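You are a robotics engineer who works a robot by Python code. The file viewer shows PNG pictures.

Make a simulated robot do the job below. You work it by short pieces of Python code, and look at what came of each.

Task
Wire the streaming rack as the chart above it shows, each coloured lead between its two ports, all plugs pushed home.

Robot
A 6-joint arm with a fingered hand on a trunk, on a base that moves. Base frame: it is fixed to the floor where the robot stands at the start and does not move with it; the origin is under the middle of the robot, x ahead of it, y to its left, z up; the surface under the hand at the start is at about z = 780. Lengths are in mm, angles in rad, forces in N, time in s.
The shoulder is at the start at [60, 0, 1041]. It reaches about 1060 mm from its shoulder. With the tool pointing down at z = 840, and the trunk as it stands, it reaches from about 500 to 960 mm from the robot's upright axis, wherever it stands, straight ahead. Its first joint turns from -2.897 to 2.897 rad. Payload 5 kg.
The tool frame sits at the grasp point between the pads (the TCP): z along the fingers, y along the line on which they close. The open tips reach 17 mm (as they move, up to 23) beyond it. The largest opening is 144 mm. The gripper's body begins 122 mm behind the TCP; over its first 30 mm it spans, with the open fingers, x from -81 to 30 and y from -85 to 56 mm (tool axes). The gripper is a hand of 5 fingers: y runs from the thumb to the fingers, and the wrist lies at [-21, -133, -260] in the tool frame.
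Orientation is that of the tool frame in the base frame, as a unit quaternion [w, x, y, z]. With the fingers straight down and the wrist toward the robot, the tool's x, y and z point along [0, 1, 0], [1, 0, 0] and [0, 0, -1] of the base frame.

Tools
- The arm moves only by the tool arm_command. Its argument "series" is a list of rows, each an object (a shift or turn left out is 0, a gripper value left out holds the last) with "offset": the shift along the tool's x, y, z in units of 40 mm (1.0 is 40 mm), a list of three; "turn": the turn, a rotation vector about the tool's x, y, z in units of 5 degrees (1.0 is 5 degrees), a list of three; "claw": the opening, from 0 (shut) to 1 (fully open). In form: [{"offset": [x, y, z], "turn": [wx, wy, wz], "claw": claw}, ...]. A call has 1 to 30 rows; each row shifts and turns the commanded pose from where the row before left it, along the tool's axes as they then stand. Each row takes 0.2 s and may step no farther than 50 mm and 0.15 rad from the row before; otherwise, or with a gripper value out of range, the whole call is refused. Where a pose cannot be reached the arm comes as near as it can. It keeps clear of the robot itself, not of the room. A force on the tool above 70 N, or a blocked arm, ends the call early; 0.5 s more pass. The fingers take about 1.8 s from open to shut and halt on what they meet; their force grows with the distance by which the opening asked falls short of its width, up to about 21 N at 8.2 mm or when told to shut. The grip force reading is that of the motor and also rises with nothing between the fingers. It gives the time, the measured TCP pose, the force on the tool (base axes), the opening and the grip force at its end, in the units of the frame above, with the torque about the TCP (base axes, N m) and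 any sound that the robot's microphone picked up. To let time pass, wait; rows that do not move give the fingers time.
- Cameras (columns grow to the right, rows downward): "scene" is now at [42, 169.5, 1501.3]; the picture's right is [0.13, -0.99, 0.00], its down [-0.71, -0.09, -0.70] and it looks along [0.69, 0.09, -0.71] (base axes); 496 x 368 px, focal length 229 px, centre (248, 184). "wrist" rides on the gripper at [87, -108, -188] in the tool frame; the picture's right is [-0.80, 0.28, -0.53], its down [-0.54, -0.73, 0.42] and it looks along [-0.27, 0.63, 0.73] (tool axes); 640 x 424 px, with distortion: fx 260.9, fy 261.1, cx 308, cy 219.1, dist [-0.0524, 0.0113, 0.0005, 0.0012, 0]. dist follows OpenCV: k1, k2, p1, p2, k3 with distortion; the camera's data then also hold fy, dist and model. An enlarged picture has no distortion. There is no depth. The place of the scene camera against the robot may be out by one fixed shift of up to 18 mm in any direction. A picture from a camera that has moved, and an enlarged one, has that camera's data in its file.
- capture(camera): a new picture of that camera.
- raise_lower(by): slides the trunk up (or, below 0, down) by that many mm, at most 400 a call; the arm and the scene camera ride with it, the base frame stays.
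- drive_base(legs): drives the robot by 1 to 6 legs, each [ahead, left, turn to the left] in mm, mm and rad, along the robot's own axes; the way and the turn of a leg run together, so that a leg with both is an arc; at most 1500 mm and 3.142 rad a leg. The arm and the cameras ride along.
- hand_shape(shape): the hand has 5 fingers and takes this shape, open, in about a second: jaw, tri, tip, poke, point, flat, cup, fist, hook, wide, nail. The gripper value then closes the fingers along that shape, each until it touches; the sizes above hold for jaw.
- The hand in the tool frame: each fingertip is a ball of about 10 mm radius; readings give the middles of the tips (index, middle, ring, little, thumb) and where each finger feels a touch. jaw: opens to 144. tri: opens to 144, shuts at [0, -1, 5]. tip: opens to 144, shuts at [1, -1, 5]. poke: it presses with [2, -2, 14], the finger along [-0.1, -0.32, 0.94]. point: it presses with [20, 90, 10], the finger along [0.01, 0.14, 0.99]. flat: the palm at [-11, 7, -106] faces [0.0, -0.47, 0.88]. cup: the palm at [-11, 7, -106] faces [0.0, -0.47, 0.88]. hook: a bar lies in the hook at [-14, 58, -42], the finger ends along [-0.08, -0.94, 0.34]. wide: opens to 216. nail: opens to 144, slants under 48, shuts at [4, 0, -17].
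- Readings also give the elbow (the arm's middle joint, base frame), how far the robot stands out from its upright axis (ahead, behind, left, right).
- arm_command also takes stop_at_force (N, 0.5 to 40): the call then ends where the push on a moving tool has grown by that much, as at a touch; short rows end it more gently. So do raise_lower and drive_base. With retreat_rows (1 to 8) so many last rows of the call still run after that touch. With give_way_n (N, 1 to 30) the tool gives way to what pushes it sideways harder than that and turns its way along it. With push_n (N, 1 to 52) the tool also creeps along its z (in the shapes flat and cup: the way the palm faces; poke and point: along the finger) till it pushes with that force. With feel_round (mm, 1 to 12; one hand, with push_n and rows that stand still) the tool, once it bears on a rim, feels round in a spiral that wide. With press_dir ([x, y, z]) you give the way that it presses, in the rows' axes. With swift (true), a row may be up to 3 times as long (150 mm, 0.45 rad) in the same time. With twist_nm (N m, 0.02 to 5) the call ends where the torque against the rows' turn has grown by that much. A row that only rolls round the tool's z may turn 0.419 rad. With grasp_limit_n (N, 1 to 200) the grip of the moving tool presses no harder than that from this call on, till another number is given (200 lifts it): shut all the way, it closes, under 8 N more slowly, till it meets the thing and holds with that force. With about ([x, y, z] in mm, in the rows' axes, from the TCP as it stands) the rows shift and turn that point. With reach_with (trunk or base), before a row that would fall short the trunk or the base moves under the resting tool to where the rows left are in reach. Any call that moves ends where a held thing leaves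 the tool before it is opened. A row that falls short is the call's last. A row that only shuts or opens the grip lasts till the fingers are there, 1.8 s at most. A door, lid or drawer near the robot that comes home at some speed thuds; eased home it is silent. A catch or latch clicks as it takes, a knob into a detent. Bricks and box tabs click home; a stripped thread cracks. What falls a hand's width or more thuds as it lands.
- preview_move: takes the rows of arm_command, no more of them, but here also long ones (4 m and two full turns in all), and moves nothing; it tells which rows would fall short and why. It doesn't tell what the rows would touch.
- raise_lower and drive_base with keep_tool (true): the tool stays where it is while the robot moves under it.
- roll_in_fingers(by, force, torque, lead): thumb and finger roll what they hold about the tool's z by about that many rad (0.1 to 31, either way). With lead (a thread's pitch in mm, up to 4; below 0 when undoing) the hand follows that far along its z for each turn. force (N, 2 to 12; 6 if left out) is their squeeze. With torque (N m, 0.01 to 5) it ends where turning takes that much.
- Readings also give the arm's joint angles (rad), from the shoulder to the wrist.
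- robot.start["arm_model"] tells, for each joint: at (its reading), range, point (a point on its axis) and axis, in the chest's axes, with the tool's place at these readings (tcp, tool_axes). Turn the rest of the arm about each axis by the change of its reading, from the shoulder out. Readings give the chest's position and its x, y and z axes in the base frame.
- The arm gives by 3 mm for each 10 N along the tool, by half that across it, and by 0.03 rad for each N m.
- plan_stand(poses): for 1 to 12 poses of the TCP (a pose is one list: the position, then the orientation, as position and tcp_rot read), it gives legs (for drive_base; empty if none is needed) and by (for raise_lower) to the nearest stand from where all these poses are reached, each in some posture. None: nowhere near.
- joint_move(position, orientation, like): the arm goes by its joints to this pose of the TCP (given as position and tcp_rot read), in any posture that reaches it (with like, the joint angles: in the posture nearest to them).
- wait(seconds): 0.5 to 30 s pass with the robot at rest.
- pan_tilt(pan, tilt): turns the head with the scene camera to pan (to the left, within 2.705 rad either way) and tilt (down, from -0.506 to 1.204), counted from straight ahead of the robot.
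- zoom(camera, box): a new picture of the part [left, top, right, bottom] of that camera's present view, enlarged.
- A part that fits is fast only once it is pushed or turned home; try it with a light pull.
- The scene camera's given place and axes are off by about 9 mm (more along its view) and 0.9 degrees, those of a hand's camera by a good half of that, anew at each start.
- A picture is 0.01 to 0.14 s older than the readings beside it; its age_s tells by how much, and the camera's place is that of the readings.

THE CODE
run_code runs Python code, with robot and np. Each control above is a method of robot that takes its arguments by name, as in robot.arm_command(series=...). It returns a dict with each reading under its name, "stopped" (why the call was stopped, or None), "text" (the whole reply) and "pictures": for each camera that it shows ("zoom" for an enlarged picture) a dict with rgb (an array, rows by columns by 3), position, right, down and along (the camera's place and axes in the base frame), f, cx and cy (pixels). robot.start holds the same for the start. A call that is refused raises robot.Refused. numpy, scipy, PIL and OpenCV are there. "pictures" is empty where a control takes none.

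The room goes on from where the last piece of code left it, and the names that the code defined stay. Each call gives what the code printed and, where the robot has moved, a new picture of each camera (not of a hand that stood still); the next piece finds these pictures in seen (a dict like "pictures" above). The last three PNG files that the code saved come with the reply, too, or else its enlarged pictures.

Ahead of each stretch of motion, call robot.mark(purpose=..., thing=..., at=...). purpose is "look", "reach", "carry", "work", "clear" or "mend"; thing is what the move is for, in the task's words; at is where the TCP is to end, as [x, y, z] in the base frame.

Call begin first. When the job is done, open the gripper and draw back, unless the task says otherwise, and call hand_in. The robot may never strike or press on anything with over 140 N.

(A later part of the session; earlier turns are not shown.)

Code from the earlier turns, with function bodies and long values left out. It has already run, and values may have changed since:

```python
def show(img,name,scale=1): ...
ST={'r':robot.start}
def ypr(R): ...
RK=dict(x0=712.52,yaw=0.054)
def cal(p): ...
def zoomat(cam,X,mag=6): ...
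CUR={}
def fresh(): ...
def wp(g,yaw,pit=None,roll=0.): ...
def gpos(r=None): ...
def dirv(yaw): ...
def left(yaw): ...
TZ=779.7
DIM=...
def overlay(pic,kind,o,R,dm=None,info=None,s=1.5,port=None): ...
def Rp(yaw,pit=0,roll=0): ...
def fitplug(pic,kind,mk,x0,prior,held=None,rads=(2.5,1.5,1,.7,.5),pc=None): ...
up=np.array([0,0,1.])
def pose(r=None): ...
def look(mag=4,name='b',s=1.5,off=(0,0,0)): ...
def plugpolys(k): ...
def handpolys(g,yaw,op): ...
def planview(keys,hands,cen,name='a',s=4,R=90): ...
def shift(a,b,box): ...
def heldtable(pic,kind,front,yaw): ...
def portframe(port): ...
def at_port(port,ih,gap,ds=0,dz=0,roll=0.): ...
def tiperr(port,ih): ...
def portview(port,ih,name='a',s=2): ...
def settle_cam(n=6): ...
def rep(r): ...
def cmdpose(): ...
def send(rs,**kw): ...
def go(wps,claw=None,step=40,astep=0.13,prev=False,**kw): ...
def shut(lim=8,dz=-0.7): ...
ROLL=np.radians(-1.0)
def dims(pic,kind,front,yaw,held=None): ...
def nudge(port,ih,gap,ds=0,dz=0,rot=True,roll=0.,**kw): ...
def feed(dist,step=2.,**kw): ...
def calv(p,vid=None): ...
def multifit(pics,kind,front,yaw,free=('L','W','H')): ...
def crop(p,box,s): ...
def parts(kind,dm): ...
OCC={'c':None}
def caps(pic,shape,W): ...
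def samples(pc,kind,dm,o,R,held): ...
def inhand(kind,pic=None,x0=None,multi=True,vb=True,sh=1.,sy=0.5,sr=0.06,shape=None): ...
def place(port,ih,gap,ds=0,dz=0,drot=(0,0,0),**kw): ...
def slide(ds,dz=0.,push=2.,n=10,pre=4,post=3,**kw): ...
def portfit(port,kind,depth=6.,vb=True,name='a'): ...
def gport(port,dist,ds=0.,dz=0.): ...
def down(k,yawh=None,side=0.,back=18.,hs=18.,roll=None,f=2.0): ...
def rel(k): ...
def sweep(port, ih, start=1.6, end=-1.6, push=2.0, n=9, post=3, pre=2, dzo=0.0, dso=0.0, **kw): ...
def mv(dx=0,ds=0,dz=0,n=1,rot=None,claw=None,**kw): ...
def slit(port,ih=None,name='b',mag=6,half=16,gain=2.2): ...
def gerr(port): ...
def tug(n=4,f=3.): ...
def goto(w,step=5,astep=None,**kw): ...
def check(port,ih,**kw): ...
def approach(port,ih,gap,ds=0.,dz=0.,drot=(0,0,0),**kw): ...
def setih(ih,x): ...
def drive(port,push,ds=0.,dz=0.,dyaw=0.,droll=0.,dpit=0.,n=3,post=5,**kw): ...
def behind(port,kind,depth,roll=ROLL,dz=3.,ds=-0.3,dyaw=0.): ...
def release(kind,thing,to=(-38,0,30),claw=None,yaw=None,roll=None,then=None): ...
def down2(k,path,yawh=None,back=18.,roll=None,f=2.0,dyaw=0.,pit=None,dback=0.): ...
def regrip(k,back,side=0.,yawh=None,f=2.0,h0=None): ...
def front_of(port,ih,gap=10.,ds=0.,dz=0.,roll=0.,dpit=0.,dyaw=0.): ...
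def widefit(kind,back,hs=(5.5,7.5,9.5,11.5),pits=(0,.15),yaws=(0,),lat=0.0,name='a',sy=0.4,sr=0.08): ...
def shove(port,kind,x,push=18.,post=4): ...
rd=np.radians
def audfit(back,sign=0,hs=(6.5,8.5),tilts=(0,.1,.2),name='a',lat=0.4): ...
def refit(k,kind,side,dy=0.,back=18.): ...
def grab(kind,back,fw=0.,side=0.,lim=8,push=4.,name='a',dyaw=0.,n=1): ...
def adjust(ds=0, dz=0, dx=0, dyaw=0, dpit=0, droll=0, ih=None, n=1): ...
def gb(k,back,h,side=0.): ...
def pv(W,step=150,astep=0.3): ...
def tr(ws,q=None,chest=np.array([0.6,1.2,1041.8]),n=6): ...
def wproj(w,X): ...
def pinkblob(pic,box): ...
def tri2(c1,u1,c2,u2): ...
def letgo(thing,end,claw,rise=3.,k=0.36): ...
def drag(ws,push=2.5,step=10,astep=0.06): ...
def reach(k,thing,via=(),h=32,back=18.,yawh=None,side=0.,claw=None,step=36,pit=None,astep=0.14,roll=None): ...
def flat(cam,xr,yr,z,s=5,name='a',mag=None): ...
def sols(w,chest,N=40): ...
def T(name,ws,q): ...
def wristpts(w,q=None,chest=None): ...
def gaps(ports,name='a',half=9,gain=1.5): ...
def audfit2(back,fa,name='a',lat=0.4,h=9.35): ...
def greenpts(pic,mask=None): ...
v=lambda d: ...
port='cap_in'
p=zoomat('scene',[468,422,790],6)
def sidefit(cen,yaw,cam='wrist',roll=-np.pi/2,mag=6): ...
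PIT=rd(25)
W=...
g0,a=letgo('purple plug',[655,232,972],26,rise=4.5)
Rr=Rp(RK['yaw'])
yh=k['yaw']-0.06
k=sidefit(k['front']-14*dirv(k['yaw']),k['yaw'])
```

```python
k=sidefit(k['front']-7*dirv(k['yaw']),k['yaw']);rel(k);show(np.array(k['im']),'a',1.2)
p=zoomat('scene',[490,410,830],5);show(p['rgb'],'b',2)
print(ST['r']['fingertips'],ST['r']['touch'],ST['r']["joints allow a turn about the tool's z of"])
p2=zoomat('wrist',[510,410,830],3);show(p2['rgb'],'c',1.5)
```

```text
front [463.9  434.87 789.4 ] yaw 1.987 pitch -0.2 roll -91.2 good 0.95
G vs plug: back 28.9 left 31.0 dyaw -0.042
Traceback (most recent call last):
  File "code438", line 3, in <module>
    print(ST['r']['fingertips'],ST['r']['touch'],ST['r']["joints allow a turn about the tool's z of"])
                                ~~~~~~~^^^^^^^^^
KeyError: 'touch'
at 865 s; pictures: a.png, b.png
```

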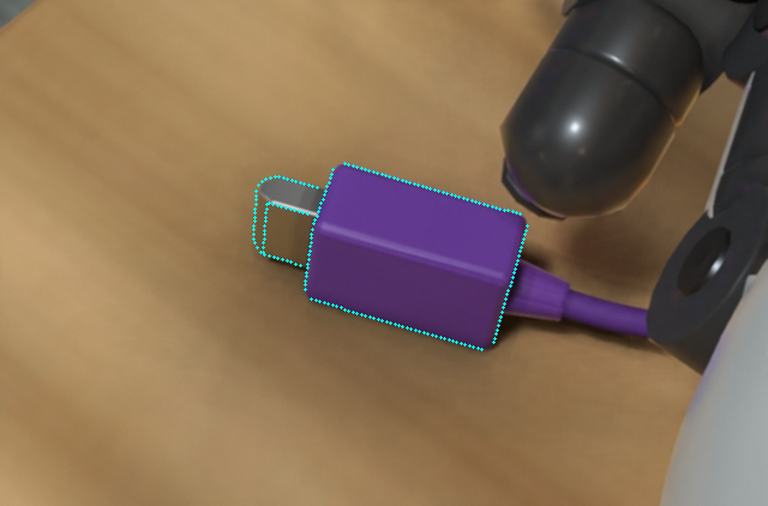

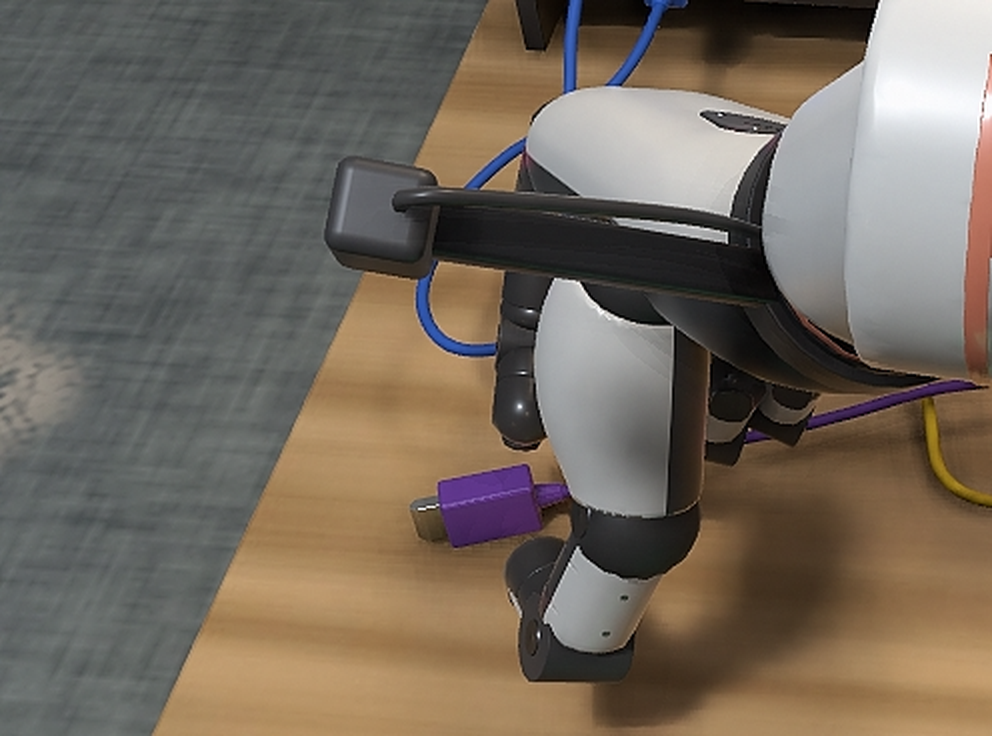

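```python
print(ST['r']['fingertips'],ST['r']["joints allow a turn about the tool's z of"])
p2=zoomat('wrist',[520,410,830],3);show(np.clip(p2['rgb']*1.5,0,255).astype(np.uint8),'c',1.6)
def ray(pic,uv):
    pc=cal(pic);d=np.array(pc['along'])+np.array(pc['right'])*(uv[0]-pc['cx'])/pc['f']+np.array(pc['down'])*(uv[1]-pc['cy'])/pc['f'];return np.array(pc['position']),d/np.linalg.norm(d)
```

```text
[[1.9, 32.0, -16.9], [-11.8, -4.8, -67.9], [-34.8, -10.1, -77.6], [-51.9, -12.2, -87.9], [2.1, -34.5, -18.1]] [0.0, 0.0]
at 865 s; pictures: c.png
```

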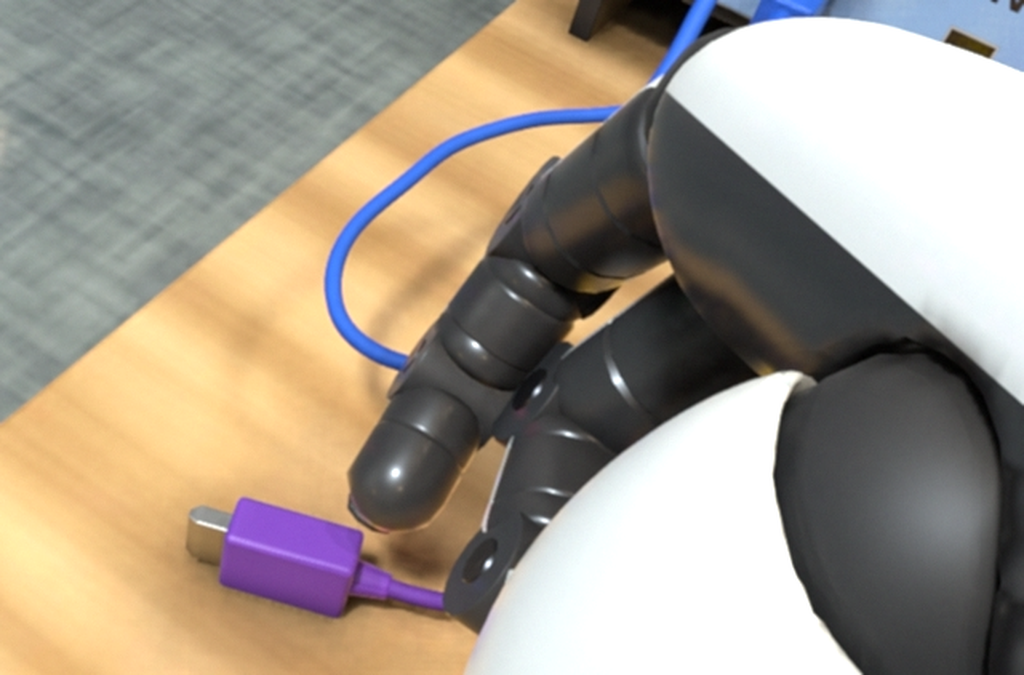

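```python
yh=k['yaw']-0.06
W=[wp(gb(k,21,38,21),yh,PIT,ROLL),wp(gb(k,20,33,9),yh,PIT,ROLL),wp(gb(k,20,24,-1),yh,PIT,ROLL),wp(gb(k,20,17.5,-10),yh,PIT,ROLL),wp(gb(k,20,17,-13),yh,PIT,ROLL)]
pv(W+[wp(gb(k,23,10,-17),yh,PIT,ROLL)],step=8,astep=0.1)
r=go(W,step=7,astep=0.1,claw=42,stop_at_force=5)
fresh();OCC['c']=None;k3=sidefit(k['front']-14*dirv(k['yaw']),k['yaw']);rel(k3);show(np.array(k3['im']),'a',1.2);show(CUR['wrist']['rgb'],'b',1.6)
```

```text
10 every row is in reach
t 868.0 G [481.7 421.6 795.7] yaw 1.932 pitch 24.9 roll -1.2 F [1.0, 0.3, -0.1] open 42.2 grip 0.0  (1) err [-2.1 -0.2 -1. ]
front [463.71 433.78 789.32] yaw 1.985 pitch -0.2 roll -91.1 good 0.86
G vs plug: back 18.4 left -11.6 dyaw -0.053
at 868 s; pictures: scene, wrist, a.png, b.png
```

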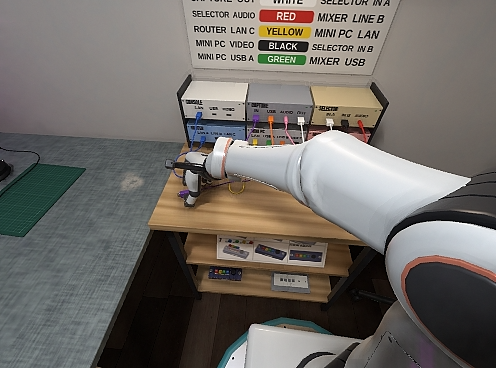

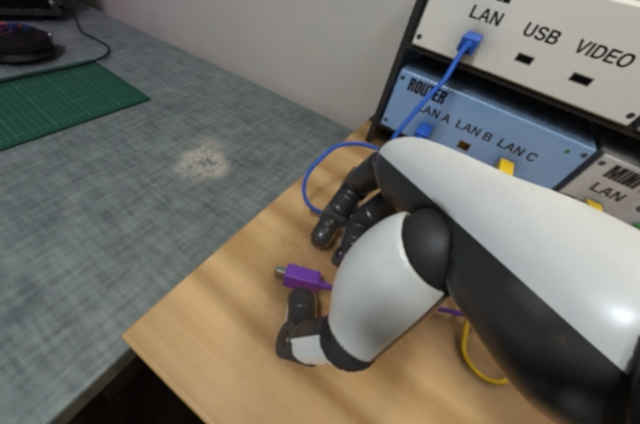

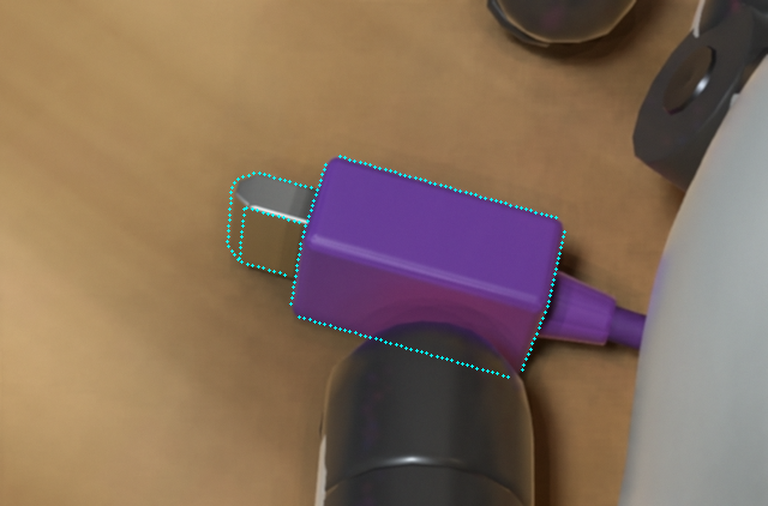

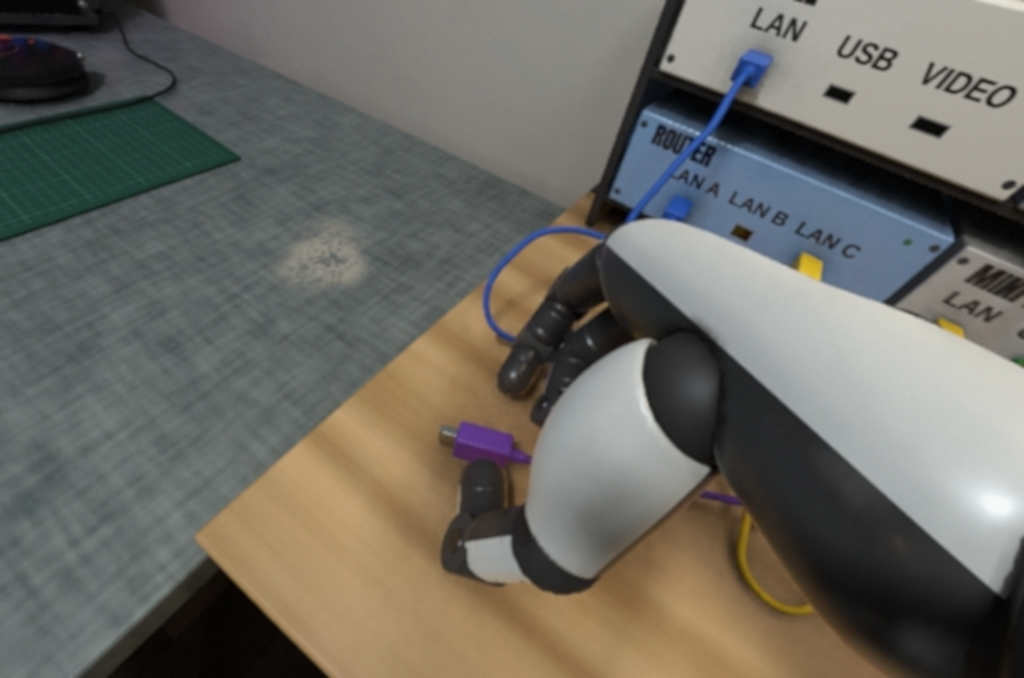

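```python
k=k3
robot.mark(purpose='work',thing='purple plug, tip it flat',at=[float(x) for x in wp(gb(k,20,19,-18),yh,PIT,ROLL)[0]])
r=go([wp(gb(k,19.5,17.5,-15),yh,PIT,ROLL),wp(gb(k,19.5,19.5,-18.5),yh,PIT,ROLL)],step=1.5,astep=0.1,claw=27)
fresh();look(6,'a',1.2);print(ST['r']['fingertips'])
```

```text
t 869.8 G [486.9 424.9 798. ] yaw 1.932 pitch 25.0 roll -1.2 F [-0.8, -0.9, -0.3] open 26.7 grip 0.0  (1) err [-1.6  1.5 -1.2]
[[4.0, 23.5, -15.9], [-11.8, -4.8, -67.9], [-34.8, -10.1, -77.6], [-51.6, -12.7, -87.0], [2.6, -24.7, -16.6]]
at 870 s; pictures: scene, wrist, a.png
```

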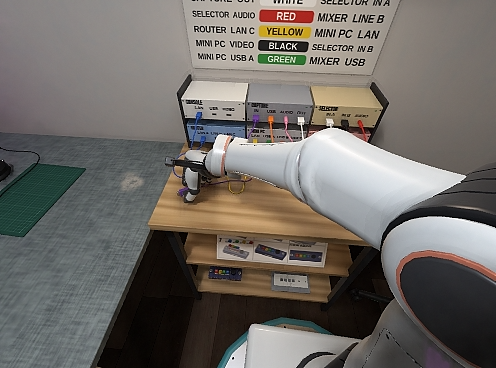

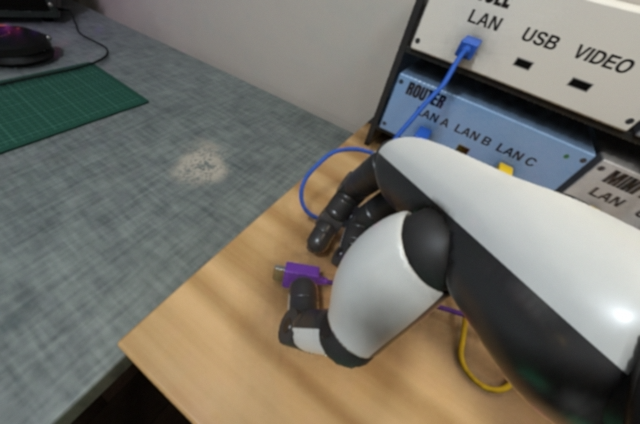

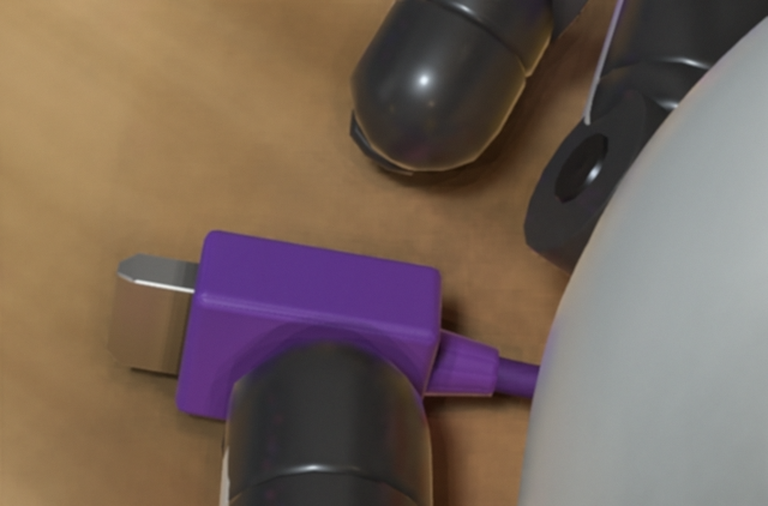

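```python
def freefit(x0s,sig=(8,8,1.5,.2,.05,.4)):
    dm=DIM['hdmi'];pic=zoomat('wrist',gpos(),6);OCC['c']=caps(pic,ST['r']['shape'],max(ST['r']['opening']-1,0));best=None
    mk=lambda x:(x[:3],Rp(*x[3:]),dm)
    for x0 in x0s:
        x0=np.array(x0,float);x,inf=fitplug(pic,'hdmi',mk,x0,lambda x:(x-x0)/np.array(sig),rads=(3,2,1.5,1,.7,.5))
        if best is None or inf['good']>best[1]['good']+.01: best=(x,inf)
    x,inf=best;print('front',x[:3],'yaw %.3f pitch %.1f roll %.1f good %.2f'%(x[3],*np.degrees(x[4:]),inf['good']));OCC['c']=None
    return dict(front=x[:3],yaw=x[3],x=x,kind='hdmi',im=overlay(pic,'hdmi',*mk(x),inf,s=1))
k4=freefit([np.r_[(k['front']-left(k['yaw'])*s)[:2],TZ+10.8,k['yaw']+dy,0,rd(ro)] for s in (3,6,9) for ro in (-80,-65) for dy in (0,.1)]);rel(k4);show(np.array(k4['im']),'a',1.4)
```

```text
front [468.99 438.21 790.22] yaw 2.100 pitch -0.4 roll -75.6 good 0.69
G vs plug: back 20.6 left -8.7 dyaw -0.168
at 870 s; pictures: a.png
```

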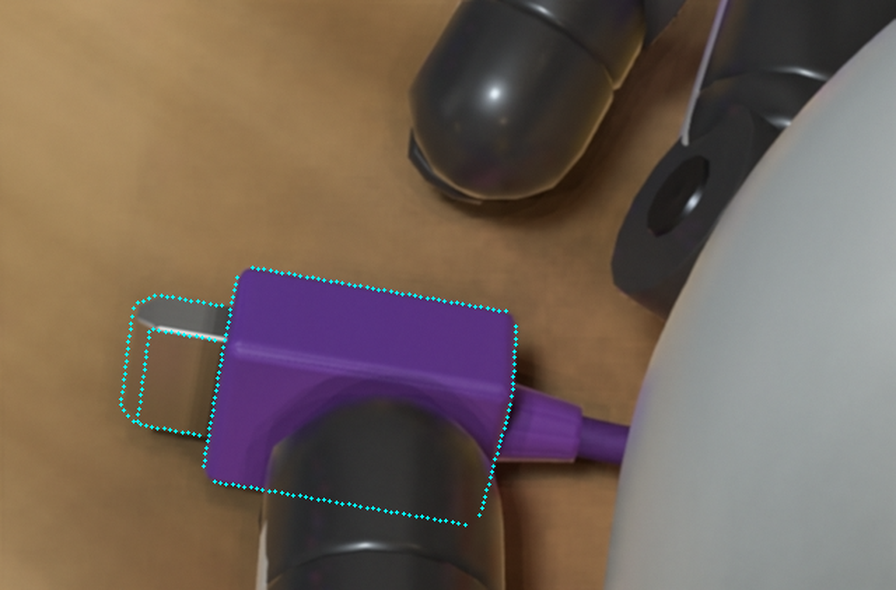

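```python
g0=gpos();ST['cmd']=None;L=left(2.05);D=dirv(2.05)
r=go([wp(g0-L*4+up*4.2+D*.7,yh+0.02,PIT,ROLL),wp(g0-L*8+up*7.2+D*1.4,yh+0.04,PIT,ROLL),wp(g0-L*11.5+up*8.5+D*2,yh+0.06,PIT,ROLL)],step=3,astep=0.1,claw=27)
fresh();look(6,'a',1.2);show(CUR['wrist']['rgb'],'b',1.6)
```

```text
t 871.3 G [497.2 431.6 808.2] yaw 1.981 pitch 24.9 roll -0.6 F [-0.5, 0.4, 0.6] open 26.7 grip 0.0  (2) err [ 1.  -0.4  1.7]
at 872 s; pictures: scene, wrist, a.png, b.png
```

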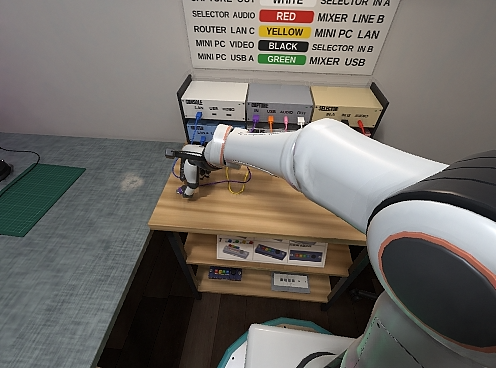

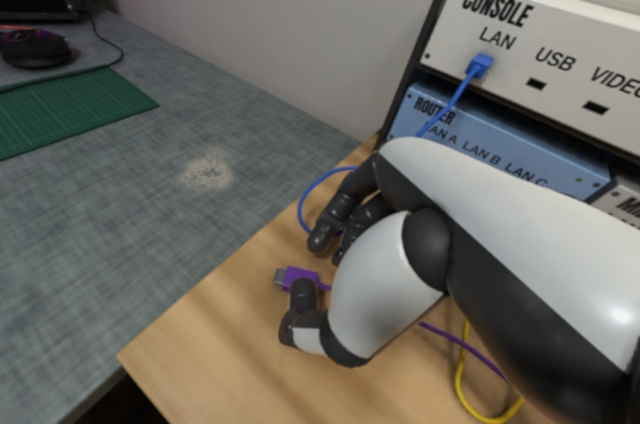

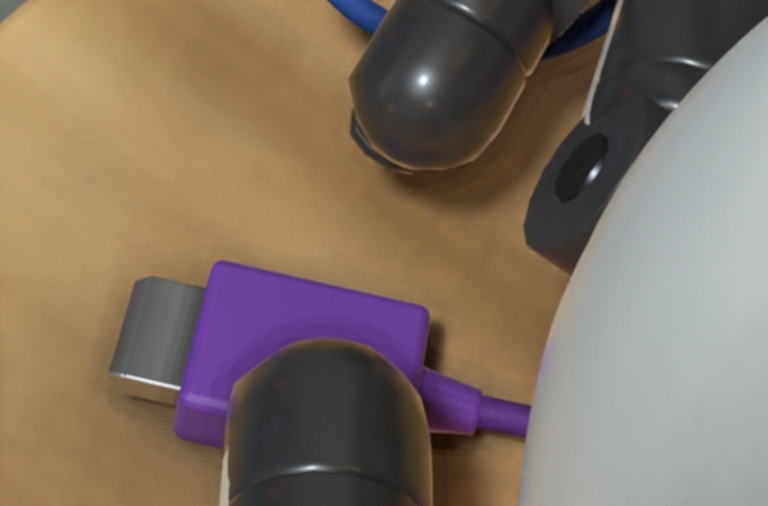

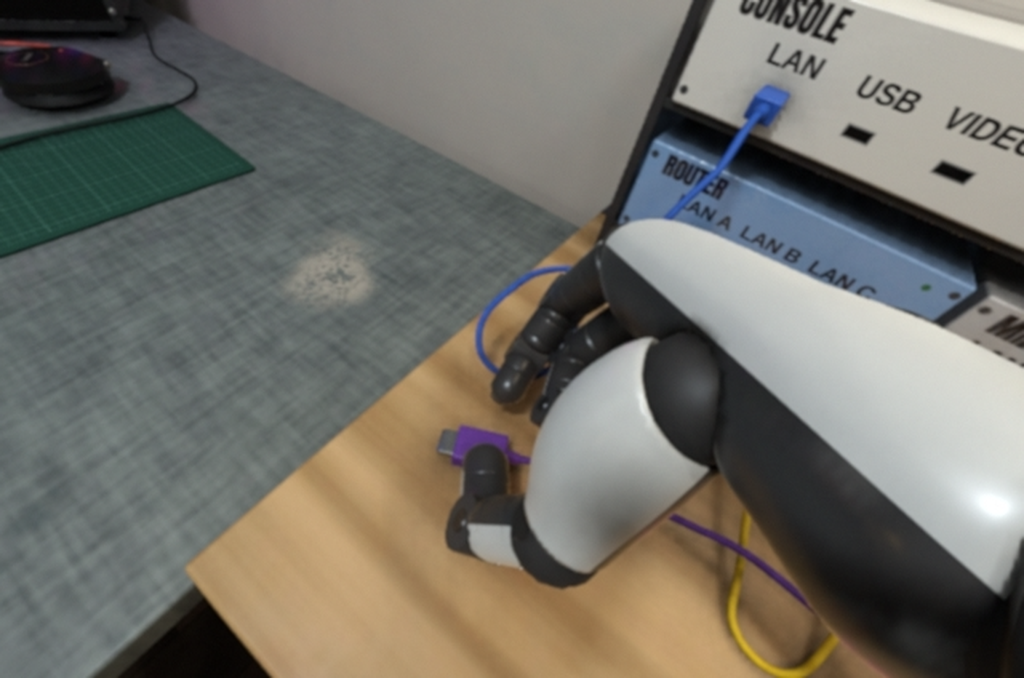

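```python
k5=freefit([np.r_[(gpos()+dirv(2.05)*b+left(2.05)*s)[:2],TZ+6,2.06+dy,0,0] for s in (3,6,9) for b in (18,21) for dy in (0,.1)],sig=(8,8,.3,.2,.02,.02));rel(k5);show(np.array(k5['im']),'a',1.4)
p2=zoomat('wrist',gpos()-left(2.)*25,3);show(np.clip(p2['rgb']*1.5,0,255).astype(np.uint8),'c',1.6)
p=zoomat('scene',[500,425,810],6);show(p['rgb'],'b',2)
```

```text
front [482.5 445.4 785.6] yaw 2.086 pitch -0.8 roll -0.2 good 0.85
G vs plug: back 19.3 left -6.0 dyaw -0.105
at 872 s; pictures: a.png, c.png, b.png
```

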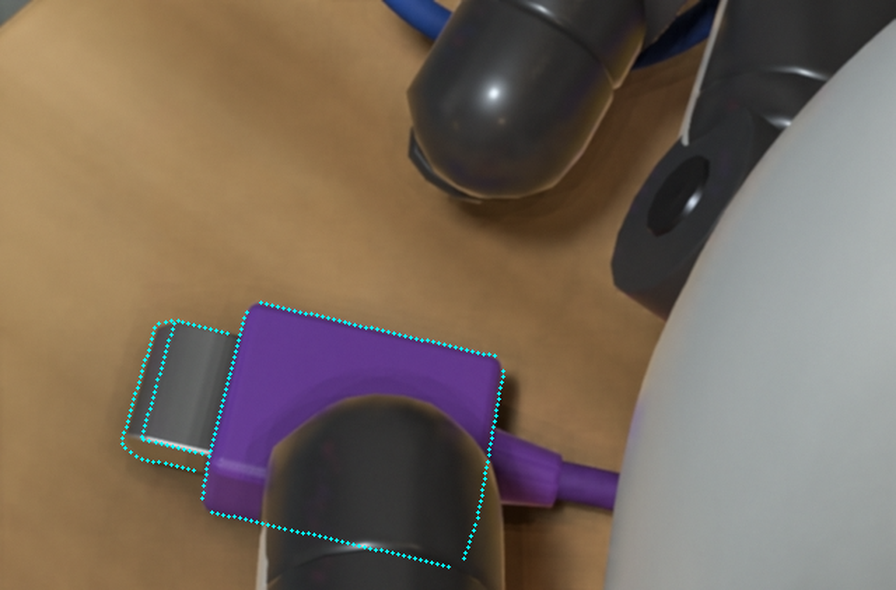

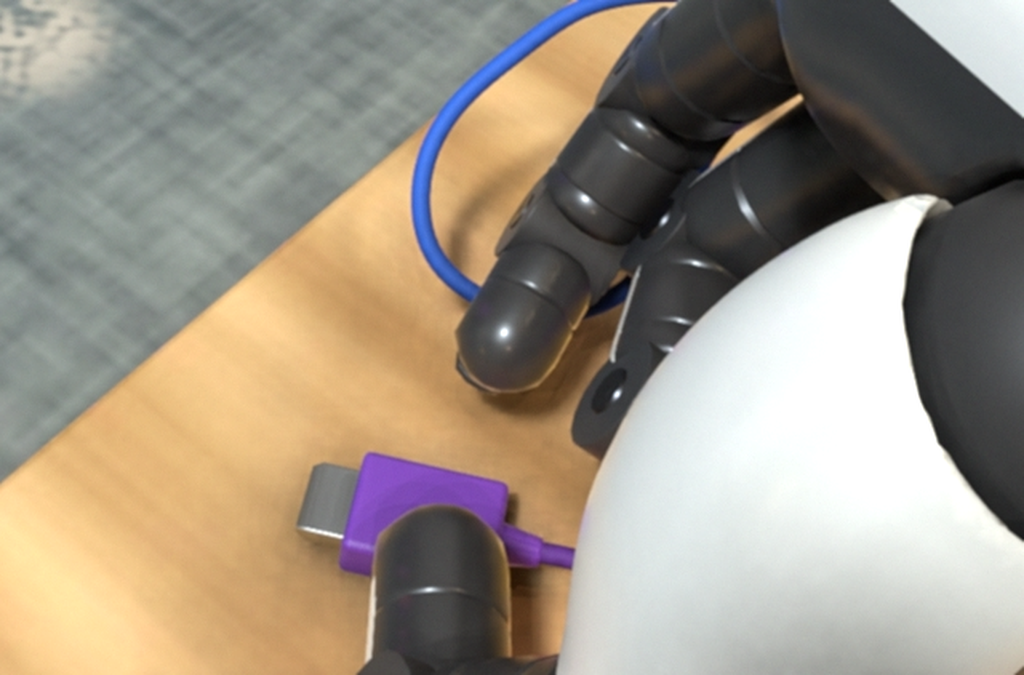

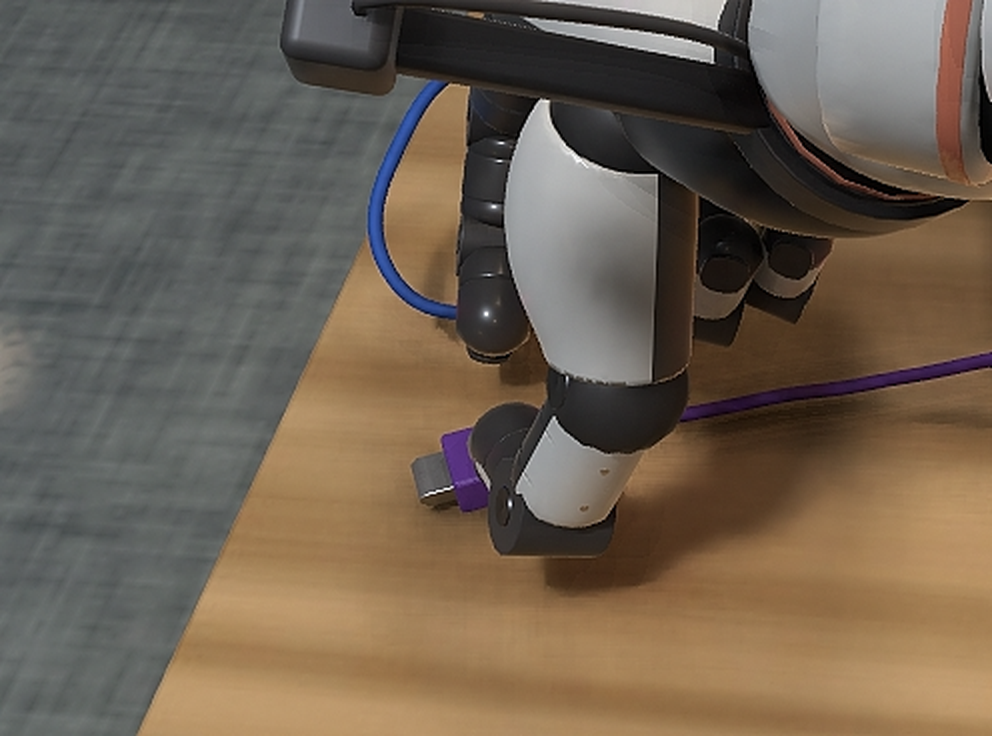

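```python
k=k5;yh=k['yaw']-0.08
robot.mark(purpose='reach',thing='purple lead, second end',at=[float(x) for x in wp(gb(k,23,11),yh,PIT,ROLL)[0]])
r=down2(k,[(-0.5,24),(0,19)],yawh=yh,back=23.,pit=PIT,f=2.2)
k=refit(k,'hdmi',0.,dy=0.08,back=23.);show(CUR['wrist']['rgb'],'b',1.6)
```

```text
t 874.2 G [492.4 424.  792.5] yaw 2.001 pitch 24.7 roll -0.8 F [-0.1, -0.8, 1.1] open 31.8 grip 0.1 STOP (1) err 
   > touch: [-, -, -, -, [-2.4, -20.0, -6.3]]
   > stopped in row 7: the force on the tool changed by as much as was asked
height 12.8
hdmi front [481.39 445.   785.67] yaw 2.085 pitch -0.9 roll -0.0 good 0.91
G vs plug: back 23.7 left 0.7 dyaw -0.084
at 874 s; pictures: scene, wrist, a.png, b.png
```

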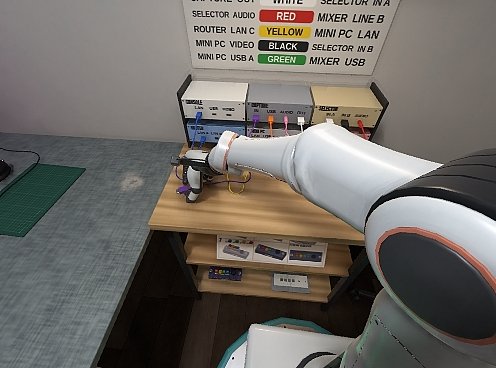

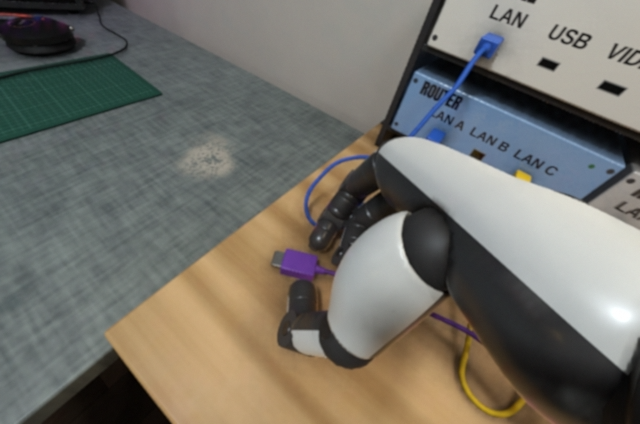

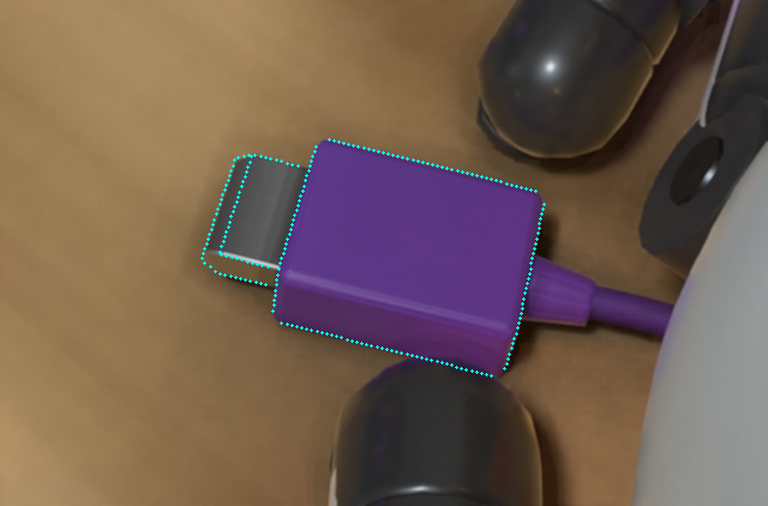

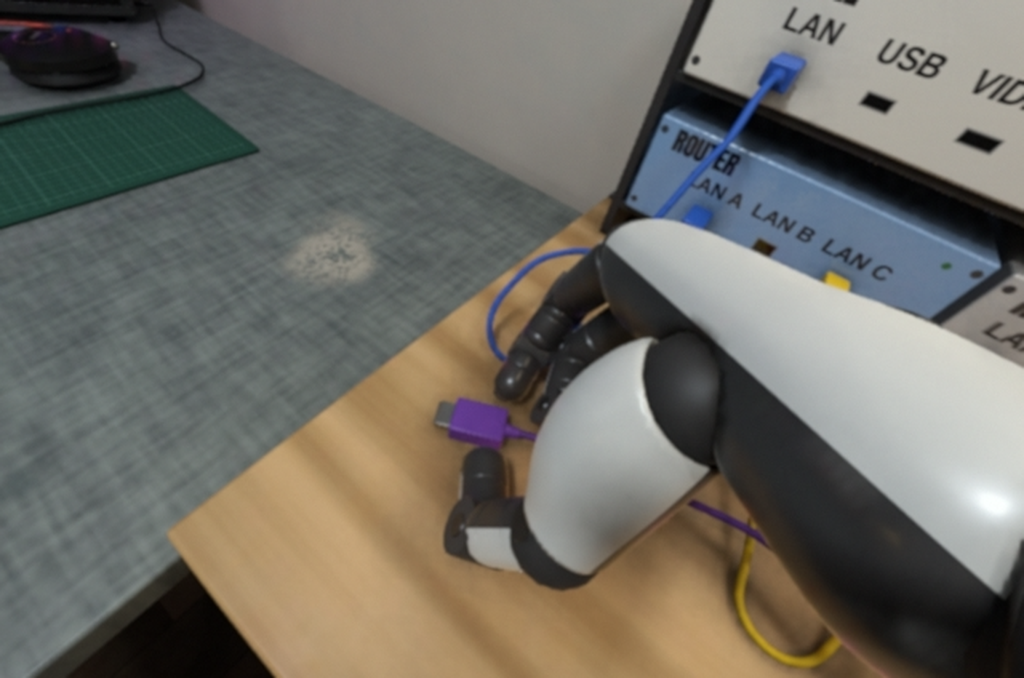

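```python
ST['cmd']=None
ih=grab('hdmi',23.,fw=0.7,side=-0.6,dyaw=-0.005,lim=12,push=3,n=1)
print(ih['x'])
```

```text
t 875.7 G [494.  426.3 791.2] yaw 2.003 pitch 24.7 roll -0.7 F [-0.1, 0.4, 1.7] open 15.8 grip 12.2  (1) err 
   > mean force: [-0.12, -0.3, 3.17]
   > touch: [[3.4, 8.2, -16.5], -, -, -, [0.7, -16.6, -12.4]]
height 11.5 [3.3, 17.3, -16.4] [3.0, -20.3, -18.1]
inhand [-22.72  -0.64   5.58] deg [ 3.71 -1.87  0.78] good 0.88
[-22.72  -0.64   5.58   0.06  -0.03   0.01]
at 876 s; pictures: scene, wrist, a.png
```

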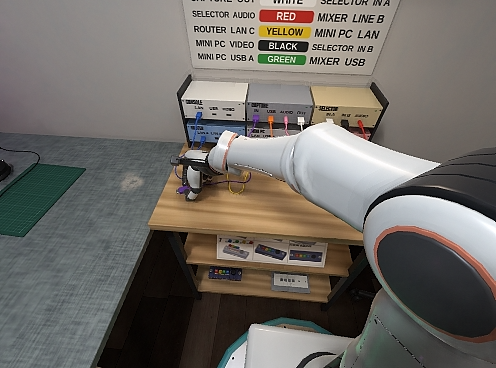

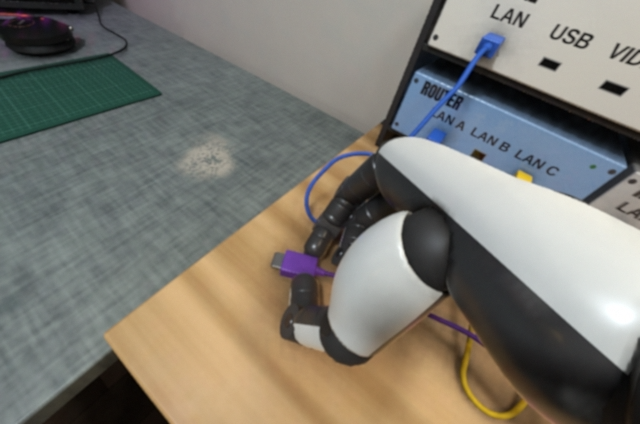

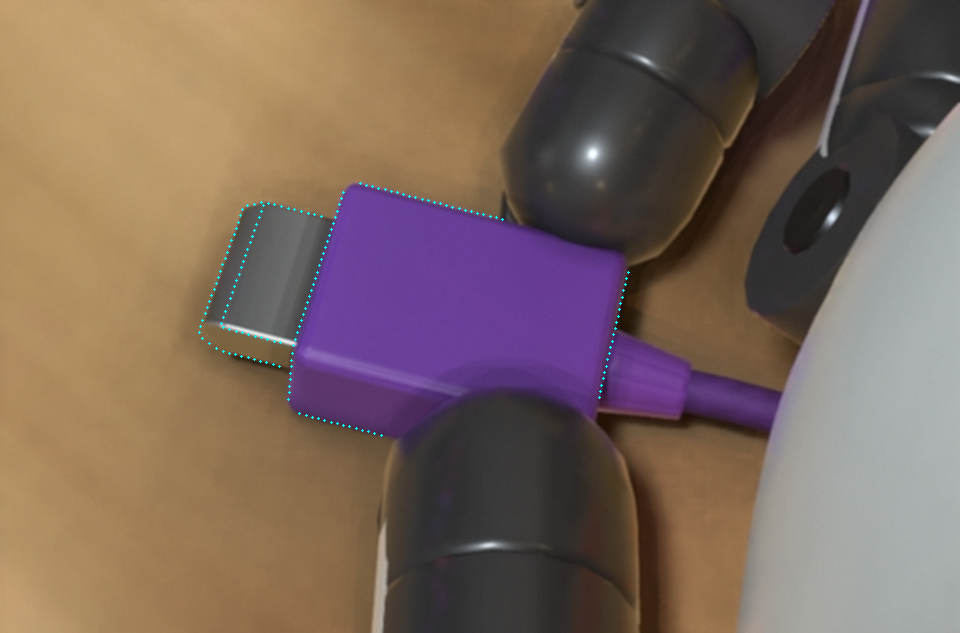

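```python
port='con_vid';ST['cmd']=None;g0=gpos();a=ypr(pose()[1])
w=front_of(port,ih,gap=14,dyaw=-rd(3.0),dpit=rd(0.0),roll=rd(-1.0))
robot.mark(purpose='carry',thing='purple lead to console VIDEO',at=[float(x) for x in w[0]])
W=[wp([460,400,832],1.8,PIT,ROLL),wp([448,368,882],1.2,PIT,ROLL)]
pv([wp(g0+[-6,-4,16],a[0],PIT,ROLL)]+W+[wp([490,337,932],0.5,PIT,ROLL),wp([590,322,943],0.05,PIT,ROLL),w],step=40,astep=0.14)
go([wp(g0+[-6,-4,16],a[0],PIT,ROLL)],step=8,grasp_limit_n=12)
if ST['r']['opening']>12.5: go(W,step=20,astep=0.12)
ih=check(port,ih);show(CUR['wrist']['rgb'],'b',1.6)
```

```text
18 every row is in reach
t 877.0 G [487.  422.2 805.3] yaw 2.002 pitch 25.1 roll -0.9 F [-0.1, 0.6, 0.0] open 13.3 grip 5.1  (1) err [-1.1 -0.  -1.9]
   > touch: [[3.3, 7.6, -16.3], -, -, -, [3.9, -12.1, -17.5]]
t 879.9 G [449.5 366.9 880.9] yaw 1.200 pitch 25.4 roll -0.8 F [1.0, -0.2, -1.5] open 12.6 grip 5.5  (1) err [ 1.5 -1.  -1.1]
   > touch: [[4.3, 8.0, -15.0], -, -, -, [3.6, -11.8, -16.7]]
inhand [-23.06  -0.31   6.56] deg [ 5.15 -1.98  0.93] good 0.89
tip vs port (in, left, up) [-245.96   86.52  -56.09] angles [71.11 -1.65  0.12]
at 880 s; pictures: scene, wrist, a.png, b.png
```

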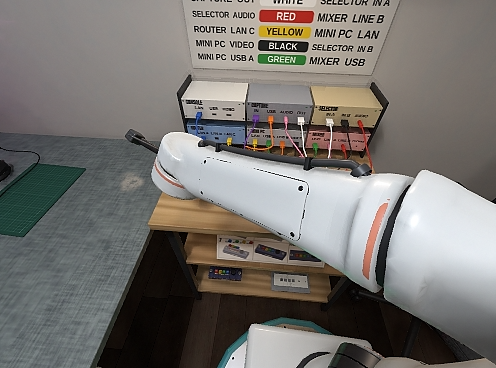

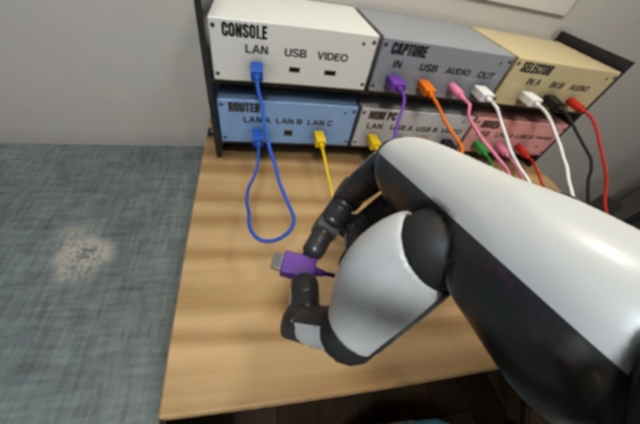

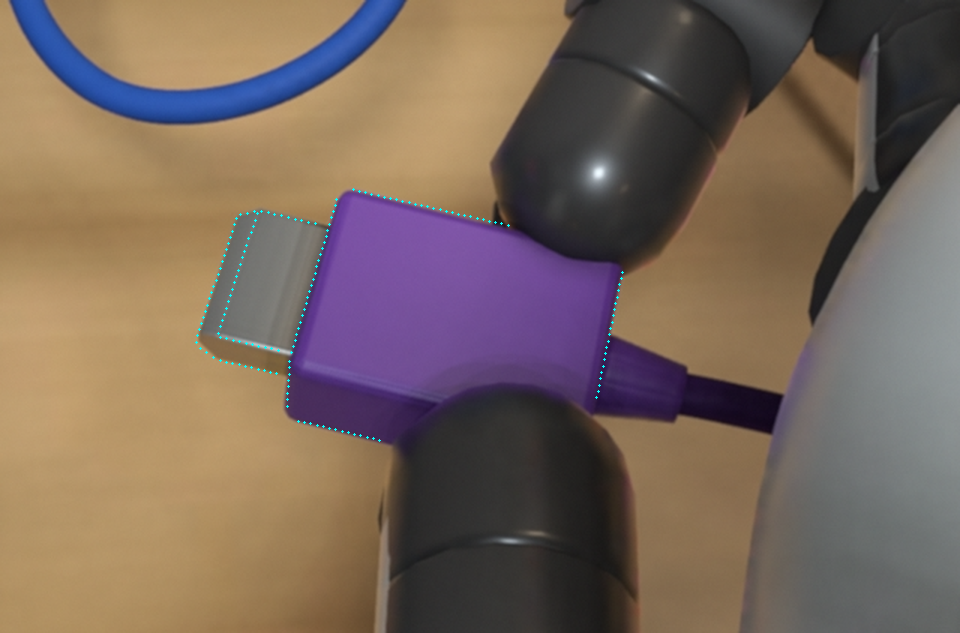

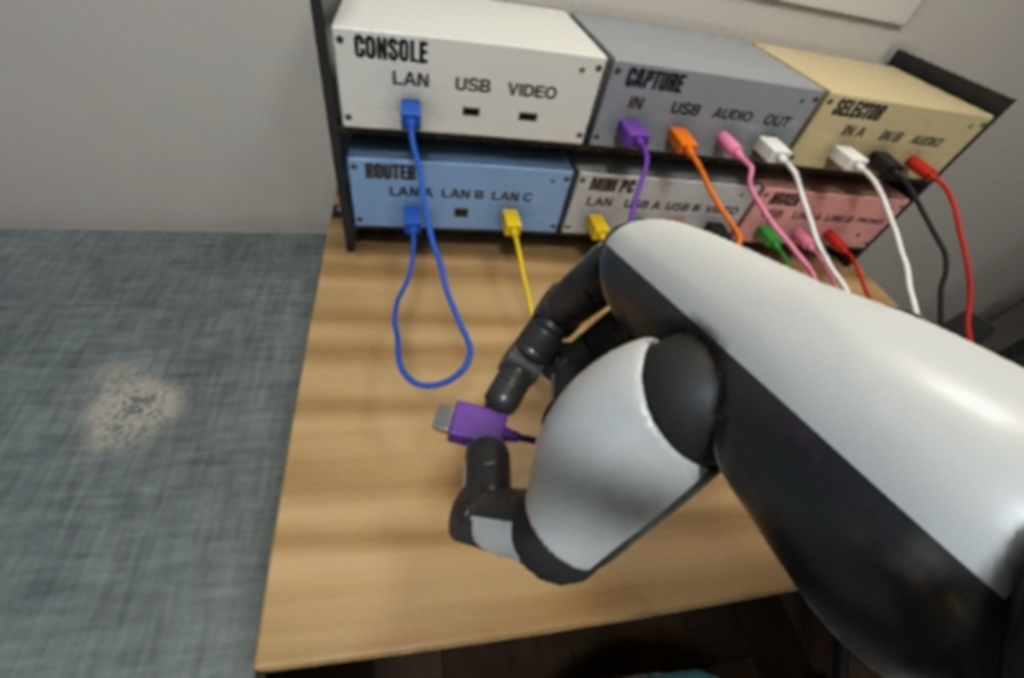

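```python
slit(port,gain=1.0,half=16,name='c')
w=front_of(port,ih,gap=13,dyaw=-rd(3.5),dpit=rd(1.0),roll=rd(-1.0))
go([wp([490,337,932],0.5,PIT,ROLL),wp([590,322,943],0.05,PIT,ROLL),w],step=22,astep=0.12)
ih=check(port,ih);slit(port,gain=1.2,half=20)
```

```text
px/mm 28.431639766225473
t 884.3 G [661.6 317.2 934.5] yaw -0.019 pitch 25.8 roll -1.8 F [0.3, -0.3, -0.3] open 12.4 grip 5.2  (1) err [-0.2 -2.3 -0.9]
   > touch: [[3.4, 8.5, -15.4], -, -, -, [2.8, -12.4, -16.2]]
inhand [-22.93  -0.25   7.35] deg [ 5.44 -0.54  1.76] good 0.99
tip vs port (in, left, up) [-13.2   -2.91  -2.32] angles [ 1.57  0.07 -0.11]
px/mm 22.575742542153797
at 884 s; pictures: scene, wrist, c.png, a.png, b.png
```

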